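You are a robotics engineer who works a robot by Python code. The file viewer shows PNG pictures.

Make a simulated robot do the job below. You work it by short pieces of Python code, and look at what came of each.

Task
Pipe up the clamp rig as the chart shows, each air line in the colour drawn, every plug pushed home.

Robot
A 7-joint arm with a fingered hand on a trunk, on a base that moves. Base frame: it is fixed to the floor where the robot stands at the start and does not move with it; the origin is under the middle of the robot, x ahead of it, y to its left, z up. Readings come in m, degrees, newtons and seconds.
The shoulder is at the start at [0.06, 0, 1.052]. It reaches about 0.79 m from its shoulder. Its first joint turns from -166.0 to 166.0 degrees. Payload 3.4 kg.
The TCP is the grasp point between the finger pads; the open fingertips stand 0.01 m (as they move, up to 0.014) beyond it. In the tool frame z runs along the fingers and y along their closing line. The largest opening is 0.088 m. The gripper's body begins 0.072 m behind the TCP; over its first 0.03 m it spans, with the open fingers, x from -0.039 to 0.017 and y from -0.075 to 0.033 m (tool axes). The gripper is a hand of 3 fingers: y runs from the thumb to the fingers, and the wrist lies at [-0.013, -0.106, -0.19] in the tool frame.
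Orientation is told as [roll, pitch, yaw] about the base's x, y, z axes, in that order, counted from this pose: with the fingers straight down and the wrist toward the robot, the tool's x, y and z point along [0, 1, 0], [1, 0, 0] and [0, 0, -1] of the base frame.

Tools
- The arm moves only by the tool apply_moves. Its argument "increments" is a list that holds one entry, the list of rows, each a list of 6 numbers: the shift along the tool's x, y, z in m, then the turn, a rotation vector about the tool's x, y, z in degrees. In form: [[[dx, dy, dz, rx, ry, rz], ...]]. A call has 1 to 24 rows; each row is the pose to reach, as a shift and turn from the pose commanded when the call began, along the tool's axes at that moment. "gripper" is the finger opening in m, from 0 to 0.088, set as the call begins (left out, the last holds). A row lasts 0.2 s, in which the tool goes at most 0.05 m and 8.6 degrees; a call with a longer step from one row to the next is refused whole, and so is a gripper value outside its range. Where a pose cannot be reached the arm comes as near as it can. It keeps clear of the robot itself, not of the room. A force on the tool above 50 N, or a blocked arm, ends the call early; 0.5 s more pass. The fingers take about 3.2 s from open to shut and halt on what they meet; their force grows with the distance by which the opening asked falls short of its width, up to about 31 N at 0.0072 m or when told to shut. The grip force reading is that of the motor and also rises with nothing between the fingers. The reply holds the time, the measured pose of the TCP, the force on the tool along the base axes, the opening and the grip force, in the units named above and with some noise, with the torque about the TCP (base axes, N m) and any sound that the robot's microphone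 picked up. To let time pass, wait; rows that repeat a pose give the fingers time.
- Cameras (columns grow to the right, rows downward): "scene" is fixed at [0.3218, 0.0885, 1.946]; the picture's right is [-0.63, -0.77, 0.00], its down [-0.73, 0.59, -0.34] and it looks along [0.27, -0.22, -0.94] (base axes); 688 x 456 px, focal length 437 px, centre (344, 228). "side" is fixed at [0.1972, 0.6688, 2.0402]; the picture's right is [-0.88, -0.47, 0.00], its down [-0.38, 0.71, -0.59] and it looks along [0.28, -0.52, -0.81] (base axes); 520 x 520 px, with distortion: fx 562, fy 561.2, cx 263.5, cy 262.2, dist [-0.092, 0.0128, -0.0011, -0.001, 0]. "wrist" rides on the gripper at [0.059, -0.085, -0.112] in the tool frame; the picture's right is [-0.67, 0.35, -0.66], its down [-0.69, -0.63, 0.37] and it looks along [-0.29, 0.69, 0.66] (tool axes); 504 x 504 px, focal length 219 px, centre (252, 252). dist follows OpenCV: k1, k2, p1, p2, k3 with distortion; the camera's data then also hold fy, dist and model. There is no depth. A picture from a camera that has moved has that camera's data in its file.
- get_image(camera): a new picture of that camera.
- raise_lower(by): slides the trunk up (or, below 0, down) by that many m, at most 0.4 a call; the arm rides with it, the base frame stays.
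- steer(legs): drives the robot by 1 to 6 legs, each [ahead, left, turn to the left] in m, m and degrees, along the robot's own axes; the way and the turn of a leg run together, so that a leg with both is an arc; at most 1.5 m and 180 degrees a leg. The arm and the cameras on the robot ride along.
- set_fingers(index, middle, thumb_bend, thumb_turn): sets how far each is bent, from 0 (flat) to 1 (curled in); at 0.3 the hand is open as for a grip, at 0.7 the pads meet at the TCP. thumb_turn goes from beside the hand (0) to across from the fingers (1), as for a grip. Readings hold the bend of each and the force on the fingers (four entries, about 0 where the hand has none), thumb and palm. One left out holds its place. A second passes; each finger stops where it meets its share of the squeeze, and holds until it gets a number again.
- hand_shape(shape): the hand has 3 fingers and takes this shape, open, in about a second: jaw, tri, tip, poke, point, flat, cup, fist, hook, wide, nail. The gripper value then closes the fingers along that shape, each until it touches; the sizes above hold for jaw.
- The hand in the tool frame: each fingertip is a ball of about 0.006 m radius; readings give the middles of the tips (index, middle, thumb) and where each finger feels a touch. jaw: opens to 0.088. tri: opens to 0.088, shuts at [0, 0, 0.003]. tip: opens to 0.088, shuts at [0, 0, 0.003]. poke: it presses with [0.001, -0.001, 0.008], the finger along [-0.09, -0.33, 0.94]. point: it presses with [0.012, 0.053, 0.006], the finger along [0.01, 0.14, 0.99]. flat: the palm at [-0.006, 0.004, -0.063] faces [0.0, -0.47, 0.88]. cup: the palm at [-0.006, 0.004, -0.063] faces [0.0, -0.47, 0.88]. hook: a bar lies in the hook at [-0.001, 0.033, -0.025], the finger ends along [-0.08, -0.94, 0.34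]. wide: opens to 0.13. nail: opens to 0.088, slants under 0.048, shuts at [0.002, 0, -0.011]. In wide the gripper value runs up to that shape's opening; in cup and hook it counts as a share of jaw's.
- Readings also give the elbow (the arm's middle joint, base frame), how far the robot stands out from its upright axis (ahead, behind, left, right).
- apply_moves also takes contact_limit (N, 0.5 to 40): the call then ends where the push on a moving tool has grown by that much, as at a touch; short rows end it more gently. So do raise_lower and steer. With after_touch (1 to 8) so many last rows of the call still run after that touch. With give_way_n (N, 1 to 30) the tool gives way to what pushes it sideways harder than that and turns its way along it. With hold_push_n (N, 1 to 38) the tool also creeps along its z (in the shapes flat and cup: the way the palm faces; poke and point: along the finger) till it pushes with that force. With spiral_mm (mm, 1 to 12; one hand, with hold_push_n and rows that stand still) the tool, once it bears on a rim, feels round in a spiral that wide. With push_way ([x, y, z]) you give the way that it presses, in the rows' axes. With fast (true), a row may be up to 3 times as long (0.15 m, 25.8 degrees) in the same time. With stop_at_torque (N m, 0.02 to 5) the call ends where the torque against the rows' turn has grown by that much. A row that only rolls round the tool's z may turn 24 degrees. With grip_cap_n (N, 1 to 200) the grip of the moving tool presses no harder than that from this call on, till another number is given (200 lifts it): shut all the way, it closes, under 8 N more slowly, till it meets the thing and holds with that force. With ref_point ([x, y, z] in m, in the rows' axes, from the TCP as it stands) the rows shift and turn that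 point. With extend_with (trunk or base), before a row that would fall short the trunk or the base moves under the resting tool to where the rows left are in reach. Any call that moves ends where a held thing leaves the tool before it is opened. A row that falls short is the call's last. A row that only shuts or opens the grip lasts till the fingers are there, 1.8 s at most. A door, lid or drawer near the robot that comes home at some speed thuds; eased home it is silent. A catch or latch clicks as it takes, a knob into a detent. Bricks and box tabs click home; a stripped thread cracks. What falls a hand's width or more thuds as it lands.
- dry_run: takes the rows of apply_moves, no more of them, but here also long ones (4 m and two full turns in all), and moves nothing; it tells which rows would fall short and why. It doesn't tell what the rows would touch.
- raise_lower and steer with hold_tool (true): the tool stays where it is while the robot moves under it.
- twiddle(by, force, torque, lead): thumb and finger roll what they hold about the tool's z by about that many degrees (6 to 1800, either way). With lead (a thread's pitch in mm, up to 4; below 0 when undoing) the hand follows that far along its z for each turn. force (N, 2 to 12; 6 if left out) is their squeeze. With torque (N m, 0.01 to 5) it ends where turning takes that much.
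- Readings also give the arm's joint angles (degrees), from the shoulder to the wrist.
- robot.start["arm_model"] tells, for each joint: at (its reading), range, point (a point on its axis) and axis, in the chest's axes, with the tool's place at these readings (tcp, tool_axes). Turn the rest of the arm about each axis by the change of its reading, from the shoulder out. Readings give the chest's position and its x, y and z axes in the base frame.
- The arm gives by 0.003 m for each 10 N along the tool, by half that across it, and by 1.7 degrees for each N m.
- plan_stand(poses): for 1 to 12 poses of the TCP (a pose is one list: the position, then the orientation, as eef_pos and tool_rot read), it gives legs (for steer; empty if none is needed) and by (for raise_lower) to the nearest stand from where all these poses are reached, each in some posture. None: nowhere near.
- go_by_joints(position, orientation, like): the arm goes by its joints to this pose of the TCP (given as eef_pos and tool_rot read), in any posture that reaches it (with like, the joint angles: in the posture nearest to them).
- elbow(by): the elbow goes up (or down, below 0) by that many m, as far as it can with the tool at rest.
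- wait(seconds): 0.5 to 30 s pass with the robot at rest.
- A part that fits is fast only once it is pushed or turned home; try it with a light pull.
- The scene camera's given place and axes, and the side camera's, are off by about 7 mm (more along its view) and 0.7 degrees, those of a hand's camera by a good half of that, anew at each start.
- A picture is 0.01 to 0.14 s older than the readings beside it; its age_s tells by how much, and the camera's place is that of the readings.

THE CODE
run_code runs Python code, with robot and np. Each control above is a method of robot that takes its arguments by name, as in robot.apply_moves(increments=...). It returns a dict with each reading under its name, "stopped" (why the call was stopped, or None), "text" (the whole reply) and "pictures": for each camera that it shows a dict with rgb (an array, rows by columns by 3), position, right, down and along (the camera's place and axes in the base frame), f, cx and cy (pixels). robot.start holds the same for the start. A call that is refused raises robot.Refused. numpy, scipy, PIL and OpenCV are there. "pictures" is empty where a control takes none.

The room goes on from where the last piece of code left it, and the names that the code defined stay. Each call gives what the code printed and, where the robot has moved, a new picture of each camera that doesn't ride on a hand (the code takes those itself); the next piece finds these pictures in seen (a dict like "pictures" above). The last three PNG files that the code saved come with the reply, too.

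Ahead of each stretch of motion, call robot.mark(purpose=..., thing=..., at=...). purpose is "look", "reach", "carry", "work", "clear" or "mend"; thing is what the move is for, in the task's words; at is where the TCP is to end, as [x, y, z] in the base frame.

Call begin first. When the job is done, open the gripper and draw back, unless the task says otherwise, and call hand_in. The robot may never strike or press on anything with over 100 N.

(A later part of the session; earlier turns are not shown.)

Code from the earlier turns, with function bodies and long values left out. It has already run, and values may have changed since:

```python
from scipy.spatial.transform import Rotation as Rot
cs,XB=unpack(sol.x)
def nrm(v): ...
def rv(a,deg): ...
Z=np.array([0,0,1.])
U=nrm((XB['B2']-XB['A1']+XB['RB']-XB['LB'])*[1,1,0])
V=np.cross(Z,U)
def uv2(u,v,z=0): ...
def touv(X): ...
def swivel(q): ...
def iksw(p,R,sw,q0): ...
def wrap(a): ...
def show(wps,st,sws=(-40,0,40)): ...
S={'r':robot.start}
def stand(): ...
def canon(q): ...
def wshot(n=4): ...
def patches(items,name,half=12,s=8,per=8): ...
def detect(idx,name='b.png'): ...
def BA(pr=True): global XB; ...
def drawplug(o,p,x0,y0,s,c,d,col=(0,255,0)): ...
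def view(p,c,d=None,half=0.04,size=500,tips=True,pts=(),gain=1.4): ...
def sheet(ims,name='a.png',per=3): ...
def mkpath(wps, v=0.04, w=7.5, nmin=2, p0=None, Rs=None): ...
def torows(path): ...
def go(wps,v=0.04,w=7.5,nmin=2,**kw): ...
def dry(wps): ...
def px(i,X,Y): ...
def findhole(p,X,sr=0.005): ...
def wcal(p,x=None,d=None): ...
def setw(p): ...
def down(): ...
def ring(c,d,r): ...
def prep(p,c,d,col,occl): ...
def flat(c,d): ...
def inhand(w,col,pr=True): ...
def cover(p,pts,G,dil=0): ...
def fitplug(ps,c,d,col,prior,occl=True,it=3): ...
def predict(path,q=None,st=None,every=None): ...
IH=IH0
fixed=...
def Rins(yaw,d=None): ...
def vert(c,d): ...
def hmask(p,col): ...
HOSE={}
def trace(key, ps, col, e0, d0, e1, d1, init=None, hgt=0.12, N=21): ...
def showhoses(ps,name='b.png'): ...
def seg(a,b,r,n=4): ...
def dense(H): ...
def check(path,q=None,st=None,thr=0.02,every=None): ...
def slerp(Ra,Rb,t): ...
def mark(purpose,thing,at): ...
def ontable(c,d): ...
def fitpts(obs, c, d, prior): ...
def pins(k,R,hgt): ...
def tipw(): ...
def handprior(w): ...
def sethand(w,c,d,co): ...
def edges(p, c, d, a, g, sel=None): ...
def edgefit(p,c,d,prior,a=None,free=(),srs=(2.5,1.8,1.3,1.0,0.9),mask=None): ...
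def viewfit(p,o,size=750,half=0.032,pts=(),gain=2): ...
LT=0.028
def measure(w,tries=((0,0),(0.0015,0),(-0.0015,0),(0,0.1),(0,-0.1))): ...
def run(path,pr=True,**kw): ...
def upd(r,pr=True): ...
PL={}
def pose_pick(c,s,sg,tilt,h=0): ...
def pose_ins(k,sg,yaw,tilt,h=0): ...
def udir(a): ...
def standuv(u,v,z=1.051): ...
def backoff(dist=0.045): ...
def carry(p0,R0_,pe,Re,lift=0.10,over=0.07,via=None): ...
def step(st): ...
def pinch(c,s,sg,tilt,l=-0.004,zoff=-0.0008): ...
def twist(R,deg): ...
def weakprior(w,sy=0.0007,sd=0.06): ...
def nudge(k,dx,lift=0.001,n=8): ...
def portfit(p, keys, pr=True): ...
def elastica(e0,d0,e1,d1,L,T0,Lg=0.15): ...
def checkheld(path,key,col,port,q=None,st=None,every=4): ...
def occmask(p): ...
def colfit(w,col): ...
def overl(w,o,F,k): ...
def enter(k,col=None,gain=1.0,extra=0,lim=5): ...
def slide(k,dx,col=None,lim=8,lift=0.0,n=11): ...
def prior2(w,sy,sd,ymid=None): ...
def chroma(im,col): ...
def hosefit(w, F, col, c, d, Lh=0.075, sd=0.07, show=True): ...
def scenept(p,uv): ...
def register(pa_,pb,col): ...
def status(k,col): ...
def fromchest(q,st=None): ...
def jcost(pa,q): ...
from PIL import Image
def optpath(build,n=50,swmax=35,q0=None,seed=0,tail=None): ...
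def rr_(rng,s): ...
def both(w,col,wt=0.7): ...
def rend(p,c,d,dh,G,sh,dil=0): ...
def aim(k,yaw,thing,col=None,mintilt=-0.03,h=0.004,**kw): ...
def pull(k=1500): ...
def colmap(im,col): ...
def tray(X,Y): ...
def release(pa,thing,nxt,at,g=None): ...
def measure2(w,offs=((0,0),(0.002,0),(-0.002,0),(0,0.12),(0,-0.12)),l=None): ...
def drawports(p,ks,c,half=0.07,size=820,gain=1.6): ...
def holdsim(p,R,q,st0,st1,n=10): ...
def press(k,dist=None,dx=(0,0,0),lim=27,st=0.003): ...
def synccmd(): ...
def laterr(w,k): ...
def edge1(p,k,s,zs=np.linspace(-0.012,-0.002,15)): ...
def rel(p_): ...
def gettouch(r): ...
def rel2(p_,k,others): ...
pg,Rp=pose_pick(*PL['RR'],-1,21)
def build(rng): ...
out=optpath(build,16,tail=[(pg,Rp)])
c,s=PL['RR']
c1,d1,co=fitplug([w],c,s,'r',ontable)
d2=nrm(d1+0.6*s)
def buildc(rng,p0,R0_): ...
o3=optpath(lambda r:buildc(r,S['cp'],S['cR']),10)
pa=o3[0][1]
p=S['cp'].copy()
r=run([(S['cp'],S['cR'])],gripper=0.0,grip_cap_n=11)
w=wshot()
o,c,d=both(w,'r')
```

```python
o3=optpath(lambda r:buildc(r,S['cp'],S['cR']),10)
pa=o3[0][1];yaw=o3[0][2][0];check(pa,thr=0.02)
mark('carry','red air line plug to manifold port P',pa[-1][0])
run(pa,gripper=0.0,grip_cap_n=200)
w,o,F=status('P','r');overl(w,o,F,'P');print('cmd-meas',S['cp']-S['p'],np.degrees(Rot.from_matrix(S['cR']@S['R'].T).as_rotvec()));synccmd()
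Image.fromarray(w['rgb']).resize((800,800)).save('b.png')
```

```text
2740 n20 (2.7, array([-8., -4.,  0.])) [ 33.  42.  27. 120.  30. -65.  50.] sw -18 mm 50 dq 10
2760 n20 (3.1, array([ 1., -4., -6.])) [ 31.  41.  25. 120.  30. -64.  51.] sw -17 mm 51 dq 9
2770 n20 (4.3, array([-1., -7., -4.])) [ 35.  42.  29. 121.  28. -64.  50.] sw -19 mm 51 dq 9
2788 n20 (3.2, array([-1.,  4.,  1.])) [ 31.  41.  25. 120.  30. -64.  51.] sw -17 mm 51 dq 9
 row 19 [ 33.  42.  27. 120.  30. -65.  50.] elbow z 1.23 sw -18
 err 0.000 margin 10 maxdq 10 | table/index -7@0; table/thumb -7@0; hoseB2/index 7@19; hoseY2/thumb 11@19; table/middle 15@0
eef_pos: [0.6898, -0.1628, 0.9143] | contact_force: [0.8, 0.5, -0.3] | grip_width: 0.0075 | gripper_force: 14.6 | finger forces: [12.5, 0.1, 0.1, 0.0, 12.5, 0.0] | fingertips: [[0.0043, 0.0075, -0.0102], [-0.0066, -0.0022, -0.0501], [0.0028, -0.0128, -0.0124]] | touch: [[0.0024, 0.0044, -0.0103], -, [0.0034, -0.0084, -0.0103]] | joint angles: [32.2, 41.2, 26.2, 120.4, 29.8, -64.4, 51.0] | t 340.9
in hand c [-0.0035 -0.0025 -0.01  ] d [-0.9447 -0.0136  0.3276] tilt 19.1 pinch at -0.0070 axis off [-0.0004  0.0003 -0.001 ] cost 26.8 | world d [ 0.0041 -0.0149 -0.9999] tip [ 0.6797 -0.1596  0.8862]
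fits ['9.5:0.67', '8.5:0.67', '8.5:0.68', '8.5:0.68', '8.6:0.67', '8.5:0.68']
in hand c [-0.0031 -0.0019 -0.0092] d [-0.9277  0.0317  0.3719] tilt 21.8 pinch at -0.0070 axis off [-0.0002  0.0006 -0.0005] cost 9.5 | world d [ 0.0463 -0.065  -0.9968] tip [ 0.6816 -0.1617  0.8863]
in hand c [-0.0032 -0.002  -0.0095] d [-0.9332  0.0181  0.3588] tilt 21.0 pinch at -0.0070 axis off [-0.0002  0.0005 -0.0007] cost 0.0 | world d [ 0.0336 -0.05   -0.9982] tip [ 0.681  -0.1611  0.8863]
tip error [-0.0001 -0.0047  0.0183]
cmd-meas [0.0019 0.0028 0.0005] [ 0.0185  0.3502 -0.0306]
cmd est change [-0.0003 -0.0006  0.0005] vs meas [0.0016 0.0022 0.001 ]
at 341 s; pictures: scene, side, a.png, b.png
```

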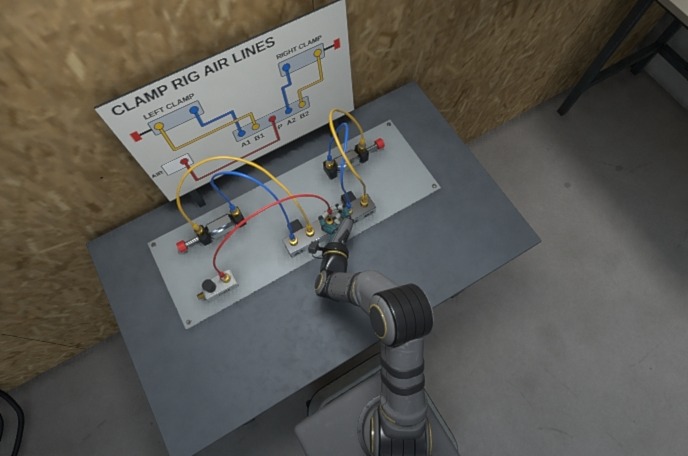

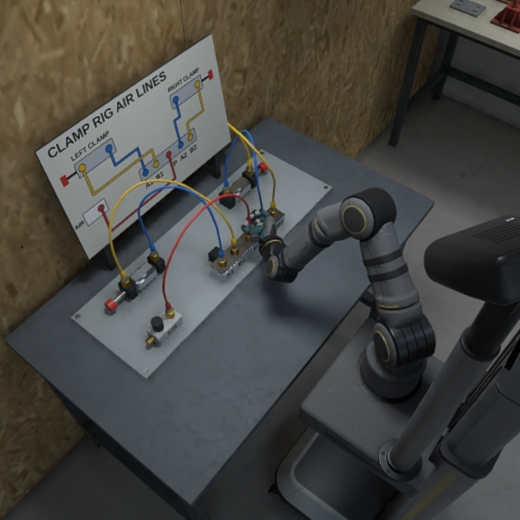

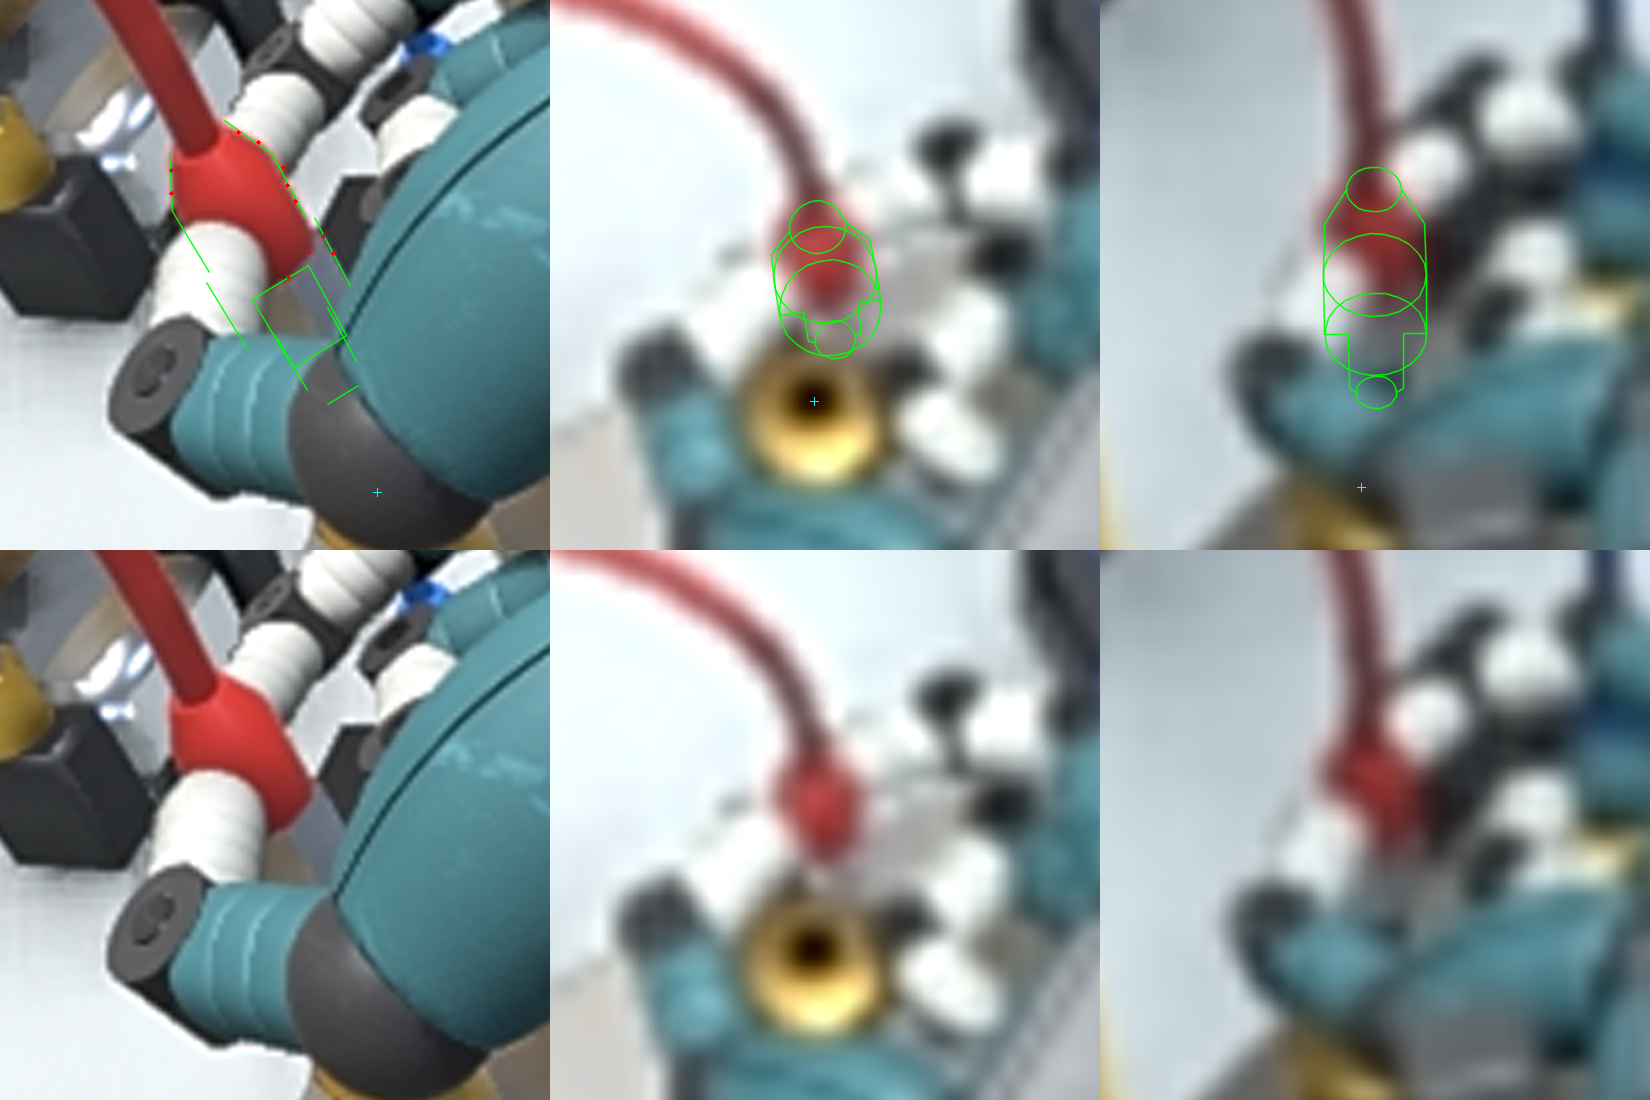

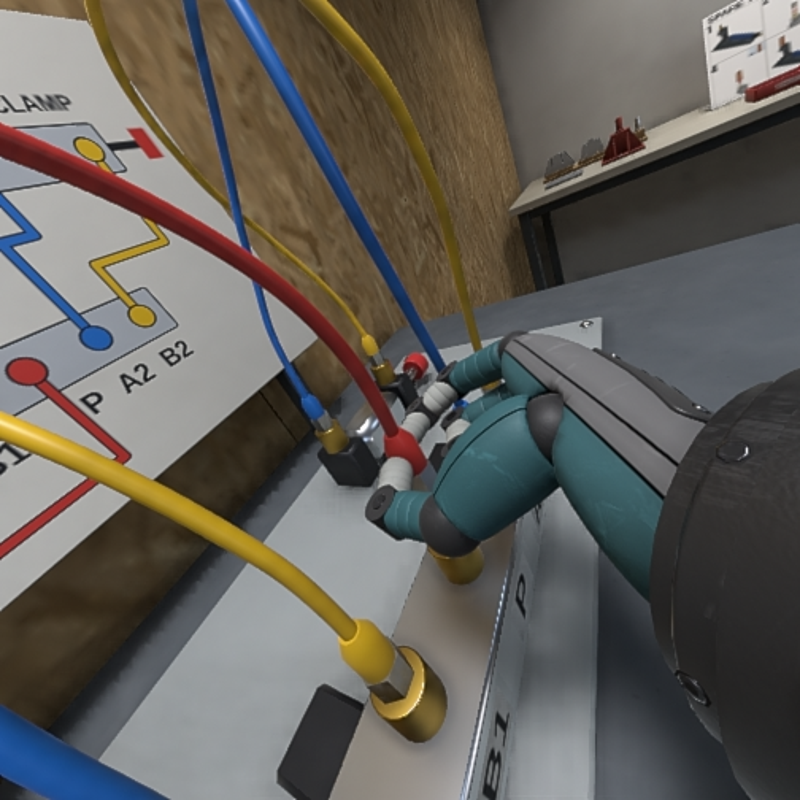

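```python
w=wshot(12)
om=occmask(w);res_=[]
c0=w['tp']+w['tR']@IH['c'];d0=w['tR']@IH['d'];vd=nrm(c0-w['C']);n=nrm(np.cross(d0,vd))
for t in range(0,60,6):
    o=edgefit(w,c0,d0,weakprior(w,0.0004,0.03),rv(d0,t)@n,srs=(1.5,1.2,1.0,0.9),mask=om);res_.append(o)
    print(t,'%.1f'%o['score'],o['n'],w['tR'].T@o['d'],o['c']+LT*o['d']-XB['P'],sorted(set(m[0] for m in o['M'])))
o=max(res_,key=lambda o:o['score'])
cB=XB['B1']+0.014*Z
sheet([viewfit(w,o,size=550,half=0.024,gain=1.5),drawports(w,['B1','P'],XB['B1'],half=0.035,size=550,gain=1.3),drawports(w,['B1','P'],XB['P']-0.01*Z,half=0.025,size=550,gain=1.3),view(w,cB,-Z,size=550,half=0.03,tips=False),drawports(w,['RA'],XB['RA'],half=0.04,size=550,gain=1.3),view(F[0],o['c'],o['d'],half=0.025,size=550,tips=False,gain=1.15,pts=[XB['P']])])
for k in ('B1','P','RA'):
    zs=np.linspace(-0.02,-0.013,10) if k=='P' else np.linspace(-0.014,-0.003,12)
    a,nb,vb=edge1(w,k,1,zs);b,_,_=edge1(w,k,-1,zs);print(k,'rad %.2f lat %.2f'%(11+(a+b)*500,(a-b)*500),nb)
```

```text
0 8.4 10 [-0.9337  0.0109  0.358 ] [-0.0001 -0.0044  0.0185] ['b1', 'c+', 'c-', 'r0', 'v+']
6 9.4 11 [-0.9327  0.0125  0.3604] [-0.     -0.0044  0.0184] ['b0', 'b1', 'c+', 'c-', 'r0', 'v+']
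12 8.3 10 [-0.9317  0.0107  0.3631] [ 0.0001 -0.0044  0.0184] ['b0', 'c+', 'c-', 'r0', 'v+']
18 8.4 10 [-0.9331  0.0089  0.3594] [-0.     -0.0043  0.0184] ['b0', 'c+', 'c-', 'r0', 'v+']
24 8.4 10 [-0.9332  0.0093  0.3592] [-0.0001 -0.0043  0.0184] ['b0', 'c+', 'c-', 'r0', 'v+']
30 8.3 10 [-0.9324  0.0112  0.3613] [-0.     -0.0044  0.0184] ['b0', 'c+', 'c-', 'r0', 'v+']
36 8.9 10 [-0.9223  0.0099  0.3864] [ 0.001  -0.0044  0.0186] ['b0', 'c+', 'c-', 'r5', 'v+']
42 9.6 11 [-0.9328  0.0116  0.3601] [-0.     -0.0044  0.0184] ['b5', 'c+', 'c-', 'r5', 'v+']
48 8.5 10 [-0.9316  0.0099  0.3634] [ 0.0001 -0.0043  0.0183] ['b5', 'c+', 'c-', 'r5', 'v+']
54 8.4 10 [-0.9362  0.0103  0.3513] [-0.0003 -0.0043  0.0184] ['b0', 'c+', 'c-', 'r5', 'v+']
B1 rad 11.45 lat -1.29 [ 0.4203  0.9074 -0.    ]
P rad 11.48 lat -1.66 [ 0.8109  0.5853 -0.    ]
RA rad 11.29 lat -0.91 [ 0.7135  0.7007 -0.    ]
at 341 s; pictures: a.png
```

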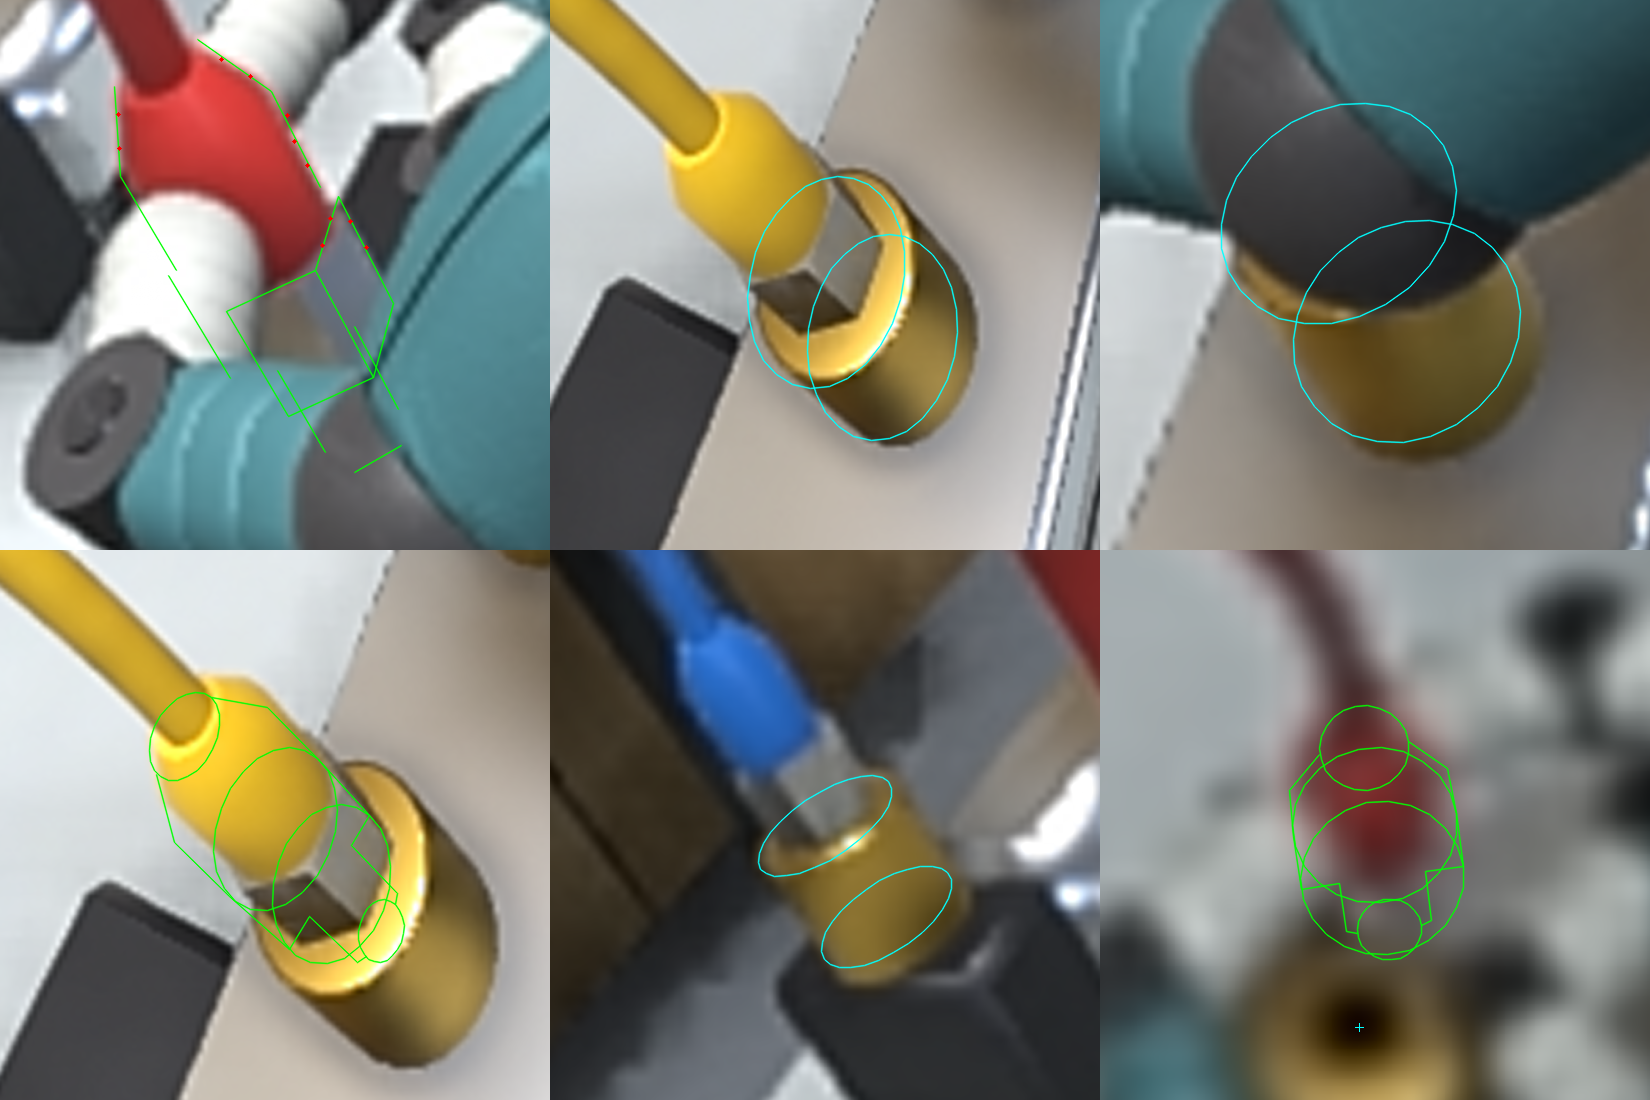

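```python
sethand(w,o['c'],nrm(o['d']+np.array([-0.012,0.01,0])),0)
tp=IH['c']+LT*IH['d'];T=S['cp']+S['cR']@tp
dw=S['cR']@IH['d'];ax=np.cross(dw,-Z);R=Rot.from_rotvec(0.7*ax).as_matrix()@S['cR']
T2=T+np.array([-0.001,0.0029,-0.0155]);p=T2-R@tp
mark('work','red air line plug into manifold port P',p-0.017*Z)
go([(p+0.005*Z,R),(p,R)],v=0.008,w=5);IHa=dict(IH)
F=fixed(8);w=wshot(12);print('rigid',tipw()-XB['P'],'cmd-meas',S['cp']-S['p'])
def portshift(w):
    A=[];b_=[]
    for k in ('B1','P','RA'):
        zs=np.linspace(-0.021,-0.016,10) if k=='P' else np.linspace(-0.014,-0.003,12)
        a,nb,vb=edge1(w,k,1,zs);b,_,_=edge1(w,k,-1,zs);print(k,'rad %.2f lat %.2f'%(11+(a+b)*500,(a-b)*500),nb)
portshift(w)
c,d=colfit(w,'r');print('col',c+LT*d-XB['P']);IH.update(IHa)
c0=w['tp']+w['tR']@IH['c'];d0=w['tR']@IH['d'];n=nrm(np.cross(d0,c0-w['C']));om=occmask(w)
res_=[edgefit(w,c0,d0,weakprior(w,0.0004,0.03),rv(d0,t)@n,srs=(1.5,1.2,1.0,0.9),mask=om) for t in range(0,60,10)]
print('edge',np.median([o['c']+LT*o['d']-XB['P'] for o in res_],0),np.median([w['tR'].T@o['d'] for o in res_],0));o=max(res_,key=lambda o:o['score'])
sheet([viewfit(w,o,size=550,half=0.024,gain=1.5),drawports(w,['B1','P'],XB['B1'],half=0.035,size=550,gain=1.3),view(F[0],o['c'],o['d'],half=0.025,size=550,tips=False,gain=1.15,pts=[XB['P']])])
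```

```text
in hand c [-0.0031 -0.0022 -0.0095] d [-0.9375  0.003   0.348 ] tilt 20.4 pinch at -0.0069 axis off [-0.0002  0.0005 -0.0006] cost 0.0 | world d [ 0.0237 -0.0337 -0.9991] tip [ 0.6808 -0.1605  0.8864]
eef_pos: [0.6898, -0.1596, 0.9007] | contact_force: [-0.5, -0.5, -0.9] | grip_width: 0.0075 | gripper_force: 14.4 | finger forces: [12.5, 0.0, 0.1, 0.0, 12.5, 0.0] | fingertips: [[0.0043, 0.0075, -0.0102], [-0.0066, -0.0023, -0.049], [0.0028, -0.0128, -0.0124]] | touch: [[0.0034, 0.0052, -0.0098], -, [0.0026, -0.0079, -0.0111]] | joint angles: [31.7, 43.2, 26.1, 119.8, 29.9, -64.2, 51.2] | t 341.9
rigid [-0.0008 -0.0003  0.005 ] cmd-meas [ 0.0009  0.0013 -0.0011]
B1 rad 11.41 lat -1.67 [ 0.4373  0.8993 -0.    ]
P rad 9.55 lat 1.11 [ 0.8198  0.5727 -0.    ]
RA rad 10.80 lat -1.22 [ 0.7179  0.6962 -0.    ]
in hand c [-0.0035 -0.0019 -0.0104] d [-0.9549  0.0195  0.2964] tilt 17.2 pinch at -0.0070 axis off [-0.0004  0.0006 -0.0012] cost 29.7 | world d [-0.0491 -0.0231 -0.9985] tip [ 0.6777 -0.1571  0.873 ]
col [-0.0034 -0.0007  0.005 ]
edge [-0.0015 -0.0021  0.0051] [-0.9388  0.0489  0.3409]
at 342 s; pictures: scene, side, a.png
```

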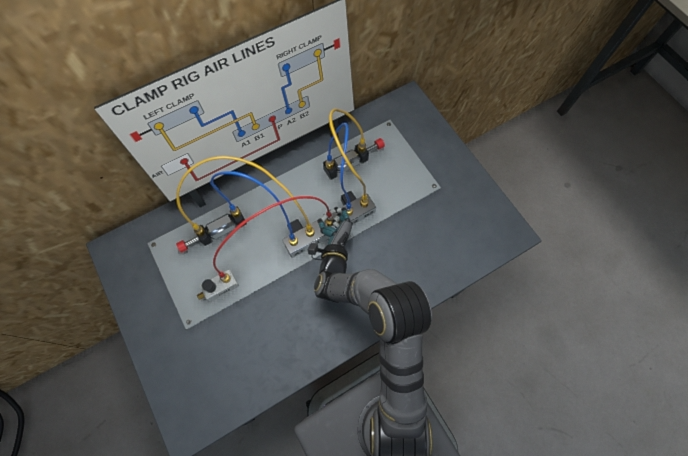

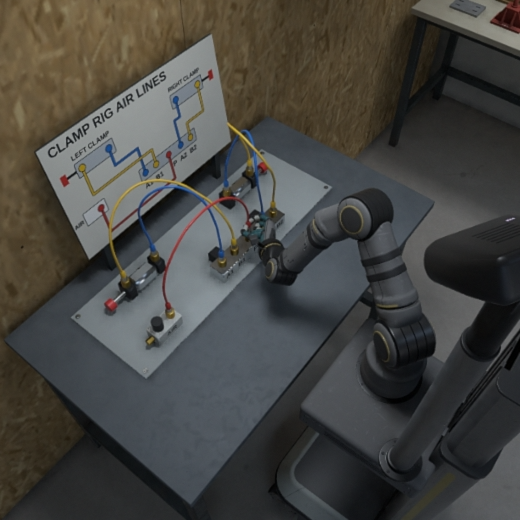

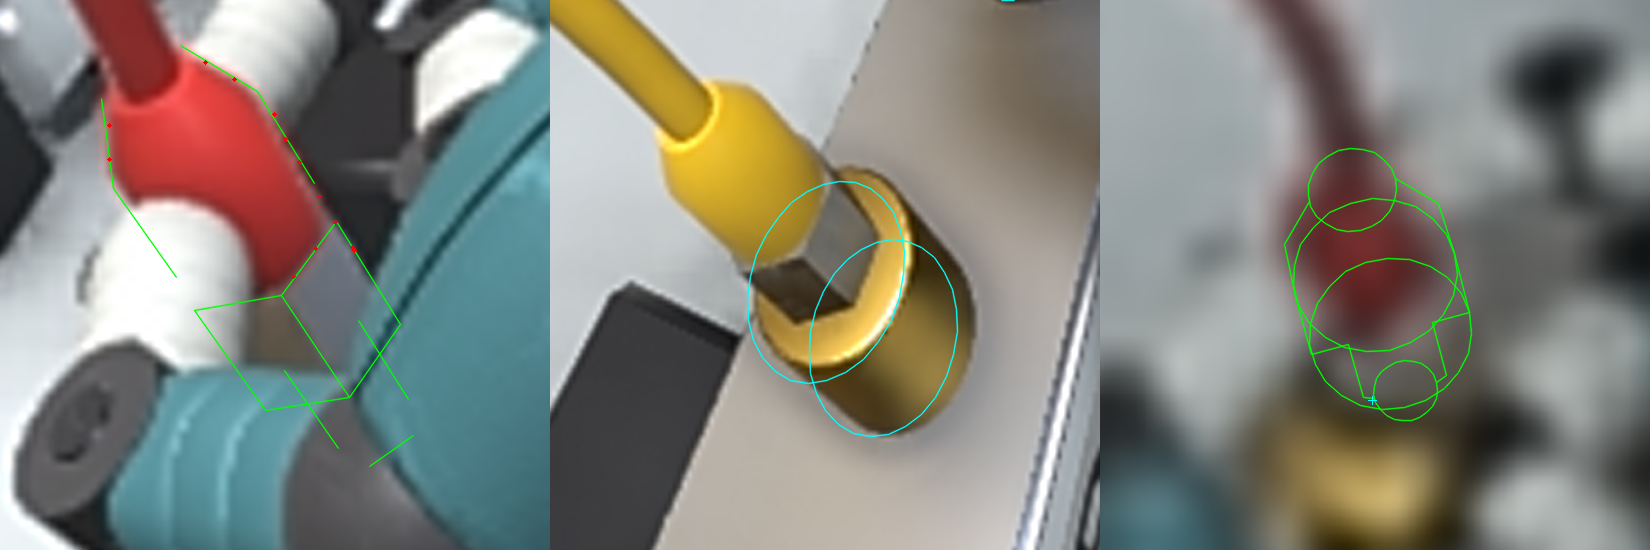

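```python
dm=nrm(np.median([o['d'] for o in res_],0)*0.7+0.3*d);cm=np.median([o['c'] for o in res_],0)*0.7+0.3*c;sethand(w,cm,dm,0)
ex=np.array([0.0010,0.0002,0]);p=S['cp'].copy()
run([(p+ex*min(1,i/1.5)-0.00125*i*Z,S['cR']) for i in range(1,10)],contact_limit=4)
print('rigid tip',tipw()-XB['P']);synccmd()
w,o,F=status('P','r');overl(w,o,F,'P');portshift(w)
```

```text
in hand c [-0.0033 -0.0017 -0.0099] d [-0.944   0.0393  0.3277] tilt 19.1 pinch at -0.0069 axis off [-0.0003  0.0007 -0.0009] cost 0.0 | world d [-0.0183 -0.0463 -0.9988] tip [ 0.6791 -0.1581  0.873 ]
eef_pos: [0.6918, -0.1598, 0.8929] | contact_force: [-0.1, -3.6, 0.8] | grip_width: 0.0078 | gripper_force: 29.7 | finger forces: [28.2, 0.0, 0.0, 0.1, 24.9, 0.0] | fingertips: [[0.0032, 0.0091, -0.0093], [-0.0066, -0.0023, -0.049], [0.0043, -0.0122, -0.0122]] | touch: [[0.0001, 0.0053, -0.0084], -, [0.0042, -0.0083, -0.0113]] | joint angles: [31.3, 45.0, 25.4, 118.7, 29.1, -65.0, 51.5] | stopped in row 9: the force on the tool changed by as much as was asked; the commanded pose now lies on the row's line, as far along as the tool got | t 344.3
rigid tip [-0.0001 -0.0019 -0.0027]
cmd est change [-0.0005  0.0015 -0.0015] vs meas [-0.0005  0.0015 -0.0015]
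in hand c [-0.0038 -0.0024 -0.0105] d [-0.9637 -0.134   0.2308] tilt 13.3 pinch at -0.0075 axis off [-0.0004  0.0001 -0.0015] cost 24.9 | world d [-0.0985  0.1353 -0.9859] tip [ 0.6782 -0.1524  0.8653]
fits ['8.5:0.53', '8.4:0.53', '8.4:0.53', '8.4:0.52', '8.5:0.53', '8.4:0.53']
in hand c [-0.0037 -0.0018 -0.0099] d [-0.9627 -0.0975  0.2523] tilt 14.6 pinch at -0.0074 axis off [-0.0003  0.0005 -0.001 ] cost 8.5 | world d [-0.0821  0.0967 -0.9919] tip [ 0.6792 -0.1541  0.865 ]
in hand c [-0.0038 -0.002  -0.0101] d [-0.9632 -0.1085  0.2459] tilt 14.2 pinch at -0.0074 axis off [-0.0003  0.0004 -0.0012] cost 0.0 | world d [-0.087   0.1083 -0.9903] tip [ 0.6789 -0.1536  0.8651]
tip error [-0.0023  0.0028 -0.0029]
B1 rad 11.47 lat 0.41 [ 0.449   0.8935 -0.    ]
P rad 10.43 lat 2.09 [ 0.8294  0.5587 -0.    ]
RA rad 11.63 lat -0.19 [ 0.7221  0.6918 -0.    ]
at 344 s; pictures: scene, side, a.png
```

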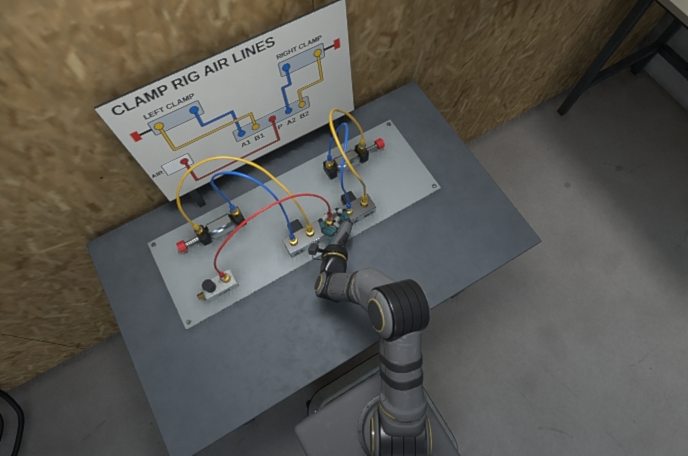

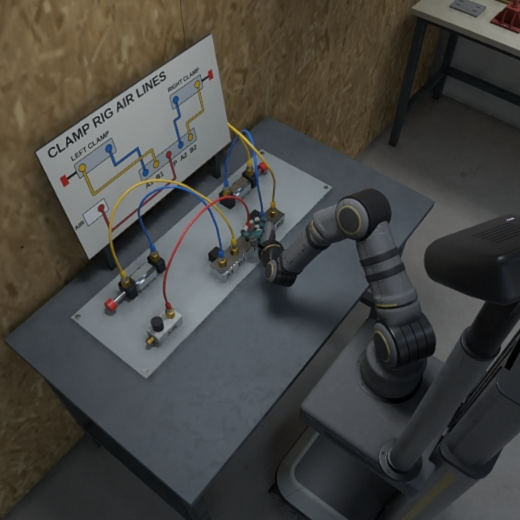

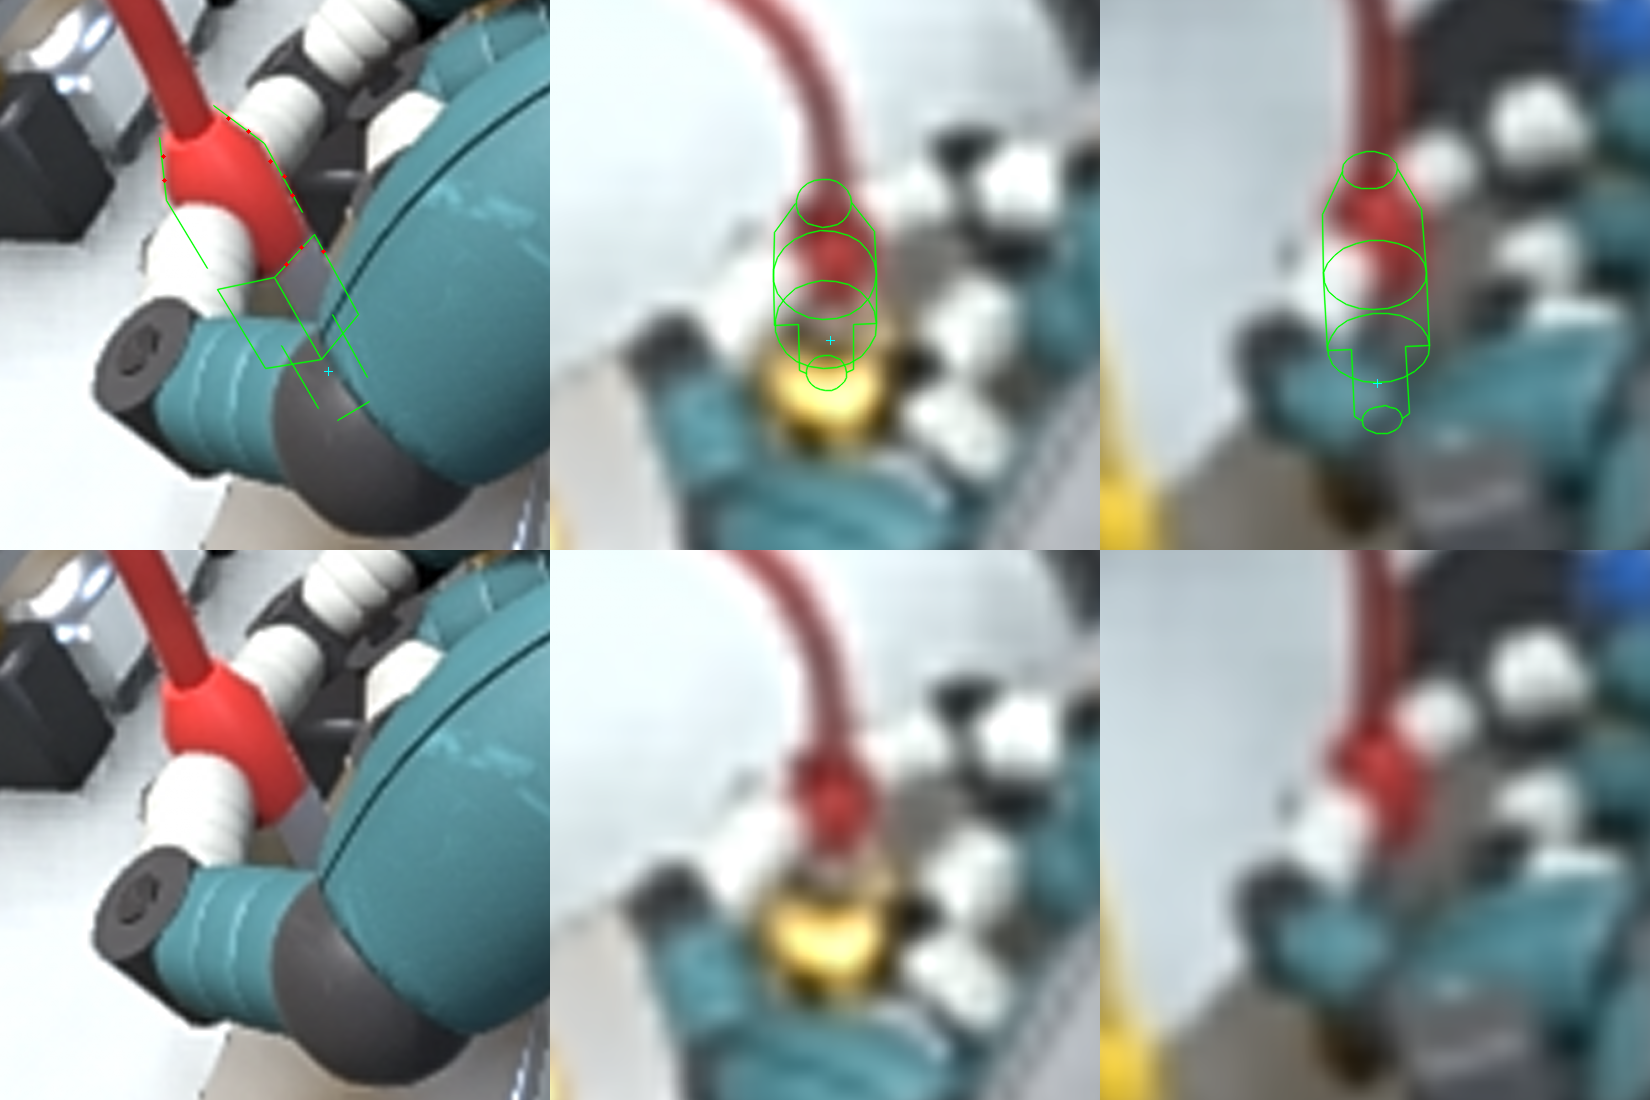

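```python
p=S['cp'].copy();R=S['cR'];dx=np.array([-0.0007,0.0003,0])
r=run([(p+dx-0.0027*i*Z,R) for i in range(1,5)],contact_limit=14)
synccmd()
w,o,F=status('P','r');overl(w,o,F,'P');portshift(w)
```

```text
eef_pos: [0.6906, -0.1597, 0.8868] | contact_force: [0.9, -4.5, 12.8] | grip_width: 0.0075 | gripper_force: 31.0 | finger forces: [31.1, 0.1, 0.0, 0.0, 27.4, 0.1] | fingertips: [[0.0032, 0.0091, -0.0093], [-0.0066, -0.0023, -0.049], [0.0049, -0.0111, -0.0118]] | touch: [[0.0009, 0.0057, -0.0082], -, [0.0056, -0.0085, -0.0108]] | joint angles: [30.9, 46.6, 25.0, 118.2, 28.3, -66.2, 52.1] | t 345.5
cmd est change [0.0002 0.0001 0.0003] vs meas [ 0.0002  0.0018 -0.0059]
in hand c [-0.0024 -0.002  -0.0107] d [-0.9607 -0.149   0.2344] tilt 13.6 pinch at -0.0063 axis off [-0.0004 -0.0001 -0.0016] cost 21.7 | world d [-0.0843  0.1453 -0.9858] tip [ 0.6777 -0.1524  0.8605]
fits ['9.3:0.48', '8.6:0.47', '9.3:0.48', '7.1:0.48', '6.9:0.44', '7.1:0.47']
in hand c [-0.0023 -0.0015 -0.0104] d [-0.9666 -0.1285  0.2217] tilt 12.8 pinch at -0.0062 axis off [-0.0003  0.0003 -0.0012] cost 9.3 | world d [-0.1004  0.1265 -0.9869] tip [ 0.6775 -0.1535  0.8605]
in hand c [-0.0023 -0.0016 -0.0105] d [-0.9649 -0.1346  0.2255] tilt 13.0 pinch at -0.0062 axis off [-0.0003  0.0002 -0.0013] cost 0.0 | world d [-0.0956  0.1321 -0.9866] tip [ 0.6775 -0.1532  0.8605]
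tip error [-0.0036  0.0032 -0.0075]
B1 rad 11.47 lat -0.41 [ 0.4445  0.8958 -0.    ]
P rad 11.99 lat 1.35 [ 0.8229  0.5682 -0.    ]
RA rad 11.30 lat -0.24 [ 0.7195  0.6945 -0.    ]
at 346 s; pictures: scene, side, a.png
```

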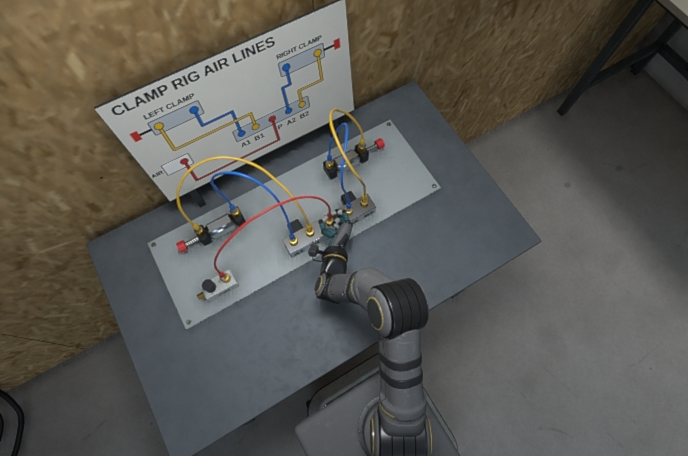

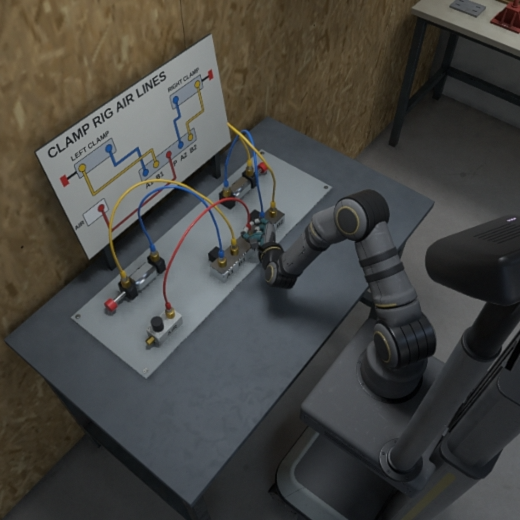

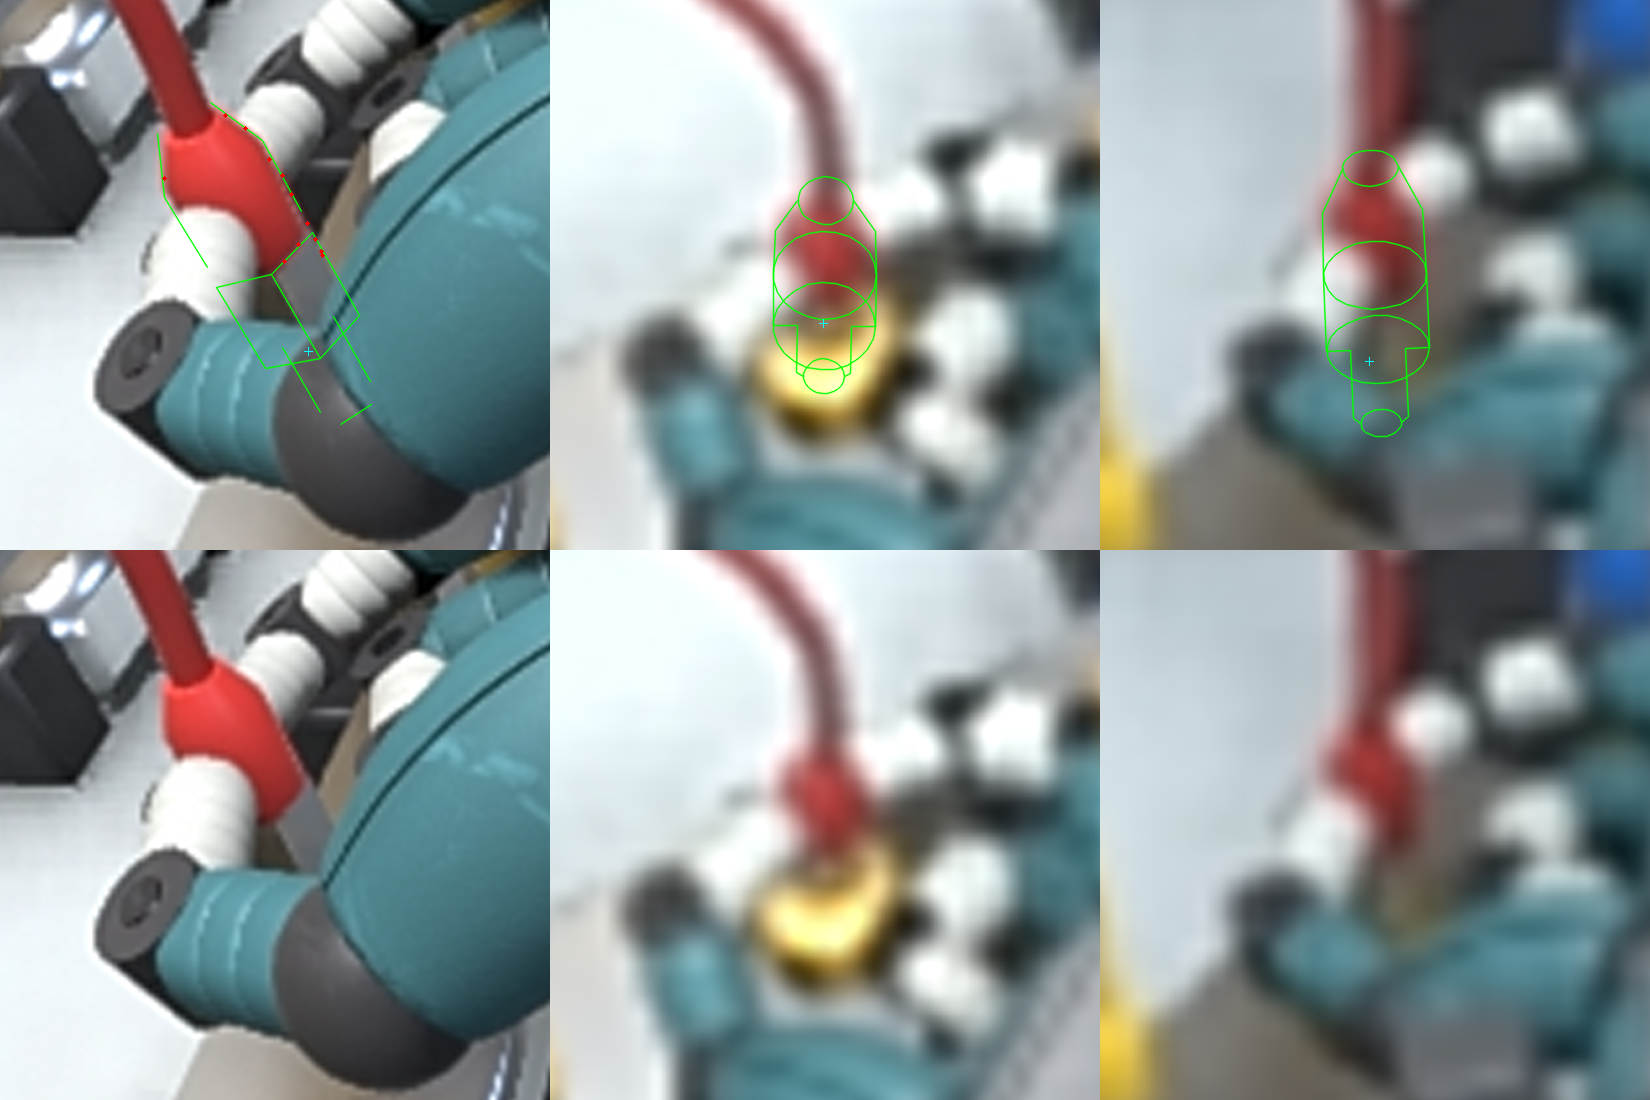

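```python
import inspect
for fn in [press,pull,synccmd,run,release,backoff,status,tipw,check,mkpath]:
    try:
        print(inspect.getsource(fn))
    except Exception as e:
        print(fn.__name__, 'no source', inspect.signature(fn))
print(S.keys())
print(S['cp'])
o=S.get('o')
print({k:v for k,v in o.items() if k not in ('pictures','text')} if o else None)
```

```text
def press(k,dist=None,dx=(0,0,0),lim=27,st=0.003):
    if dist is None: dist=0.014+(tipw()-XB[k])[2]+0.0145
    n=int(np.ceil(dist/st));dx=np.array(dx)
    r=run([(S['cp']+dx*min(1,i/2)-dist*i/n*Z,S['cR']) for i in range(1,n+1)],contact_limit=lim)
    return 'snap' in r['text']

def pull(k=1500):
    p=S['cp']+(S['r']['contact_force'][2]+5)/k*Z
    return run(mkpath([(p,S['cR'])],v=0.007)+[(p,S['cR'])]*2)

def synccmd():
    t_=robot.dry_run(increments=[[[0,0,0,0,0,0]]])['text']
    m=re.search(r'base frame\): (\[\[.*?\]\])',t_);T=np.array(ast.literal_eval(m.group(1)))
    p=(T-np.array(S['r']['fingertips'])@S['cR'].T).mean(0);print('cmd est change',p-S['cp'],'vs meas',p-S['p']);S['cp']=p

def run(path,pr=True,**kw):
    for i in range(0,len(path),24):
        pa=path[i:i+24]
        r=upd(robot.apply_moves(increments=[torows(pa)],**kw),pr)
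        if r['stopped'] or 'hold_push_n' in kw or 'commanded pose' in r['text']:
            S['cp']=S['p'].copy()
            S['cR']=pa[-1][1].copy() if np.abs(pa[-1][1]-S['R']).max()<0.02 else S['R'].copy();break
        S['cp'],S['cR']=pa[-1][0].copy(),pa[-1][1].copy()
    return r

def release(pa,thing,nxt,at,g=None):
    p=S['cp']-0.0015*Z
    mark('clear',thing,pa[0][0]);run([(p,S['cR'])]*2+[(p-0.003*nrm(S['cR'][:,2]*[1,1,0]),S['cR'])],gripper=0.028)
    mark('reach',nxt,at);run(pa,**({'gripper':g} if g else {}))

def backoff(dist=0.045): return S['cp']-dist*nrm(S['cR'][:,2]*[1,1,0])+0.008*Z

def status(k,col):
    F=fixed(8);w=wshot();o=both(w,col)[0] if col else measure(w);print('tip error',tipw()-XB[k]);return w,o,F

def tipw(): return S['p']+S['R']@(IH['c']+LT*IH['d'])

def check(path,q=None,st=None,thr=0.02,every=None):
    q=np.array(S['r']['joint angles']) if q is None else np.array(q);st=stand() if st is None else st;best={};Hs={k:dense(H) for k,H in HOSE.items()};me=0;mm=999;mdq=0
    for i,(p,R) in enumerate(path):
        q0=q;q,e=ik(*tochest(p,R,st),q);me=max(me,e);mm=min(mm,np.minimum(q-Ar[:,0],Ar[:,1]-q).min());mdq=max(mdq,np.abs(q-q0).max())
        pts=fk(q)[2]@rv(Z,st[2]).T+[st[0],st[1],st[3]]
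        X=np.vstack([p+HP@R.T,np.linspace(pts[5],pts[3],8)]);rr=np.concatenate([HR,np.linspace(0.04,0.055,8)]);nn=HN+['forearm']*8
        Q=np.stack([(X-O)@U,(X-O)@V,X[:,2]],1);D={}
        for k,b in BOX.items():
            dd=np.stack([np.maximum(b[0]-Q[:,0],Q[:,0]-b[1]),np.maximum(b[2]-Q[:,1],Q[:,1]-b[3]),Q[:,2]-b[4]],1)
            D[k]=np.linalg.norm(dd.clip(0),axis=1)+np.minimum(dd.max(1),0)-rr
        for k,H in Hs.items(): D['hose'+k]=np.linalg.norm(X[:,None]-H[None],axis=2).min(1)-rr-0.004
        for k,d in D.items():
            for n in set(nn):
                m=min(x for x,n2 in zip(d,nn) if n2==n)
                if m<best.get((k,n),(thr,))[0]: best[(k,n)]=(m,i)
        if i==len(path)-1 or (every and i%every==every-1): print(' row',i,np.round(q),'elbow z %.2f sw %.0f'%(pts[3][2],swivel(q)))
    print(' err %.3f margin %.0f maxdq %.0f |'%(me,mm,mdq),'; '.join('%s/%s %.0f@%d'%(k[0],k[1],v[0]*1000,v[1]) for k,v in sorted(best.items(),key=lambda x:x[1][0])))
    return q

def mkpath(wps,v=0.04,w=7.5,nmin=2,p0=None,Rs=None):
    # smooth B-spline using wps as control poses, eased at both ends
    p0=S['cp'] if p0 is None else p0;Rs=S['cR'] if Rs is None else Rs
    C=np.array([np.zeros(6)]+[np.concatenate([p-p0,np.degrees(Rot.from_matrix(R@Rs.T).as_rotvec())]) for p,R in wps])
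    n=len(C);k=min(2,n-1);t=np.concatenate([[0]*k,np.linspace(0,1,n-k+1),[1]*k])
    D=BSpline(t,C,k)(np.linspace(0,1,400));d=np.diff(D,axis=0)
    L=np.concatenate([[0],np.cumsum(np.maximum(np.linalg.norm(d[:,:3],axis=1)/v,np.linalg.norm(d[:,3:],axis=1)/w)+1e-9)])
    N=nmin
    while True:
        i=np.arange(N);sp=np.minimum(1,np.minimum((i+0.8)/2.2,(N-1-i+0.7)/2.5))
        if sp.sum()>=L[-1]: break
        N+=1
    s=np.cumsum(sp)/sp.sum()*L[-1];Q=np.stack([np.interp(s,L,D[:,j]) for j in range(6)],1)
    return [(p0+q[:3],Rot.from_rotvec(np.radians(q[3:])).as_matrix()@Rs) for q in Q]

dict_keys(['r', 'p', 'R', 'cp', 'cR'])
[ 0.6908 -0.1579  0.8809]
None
at 346 s; pictures: none, as the robot has not moved
```

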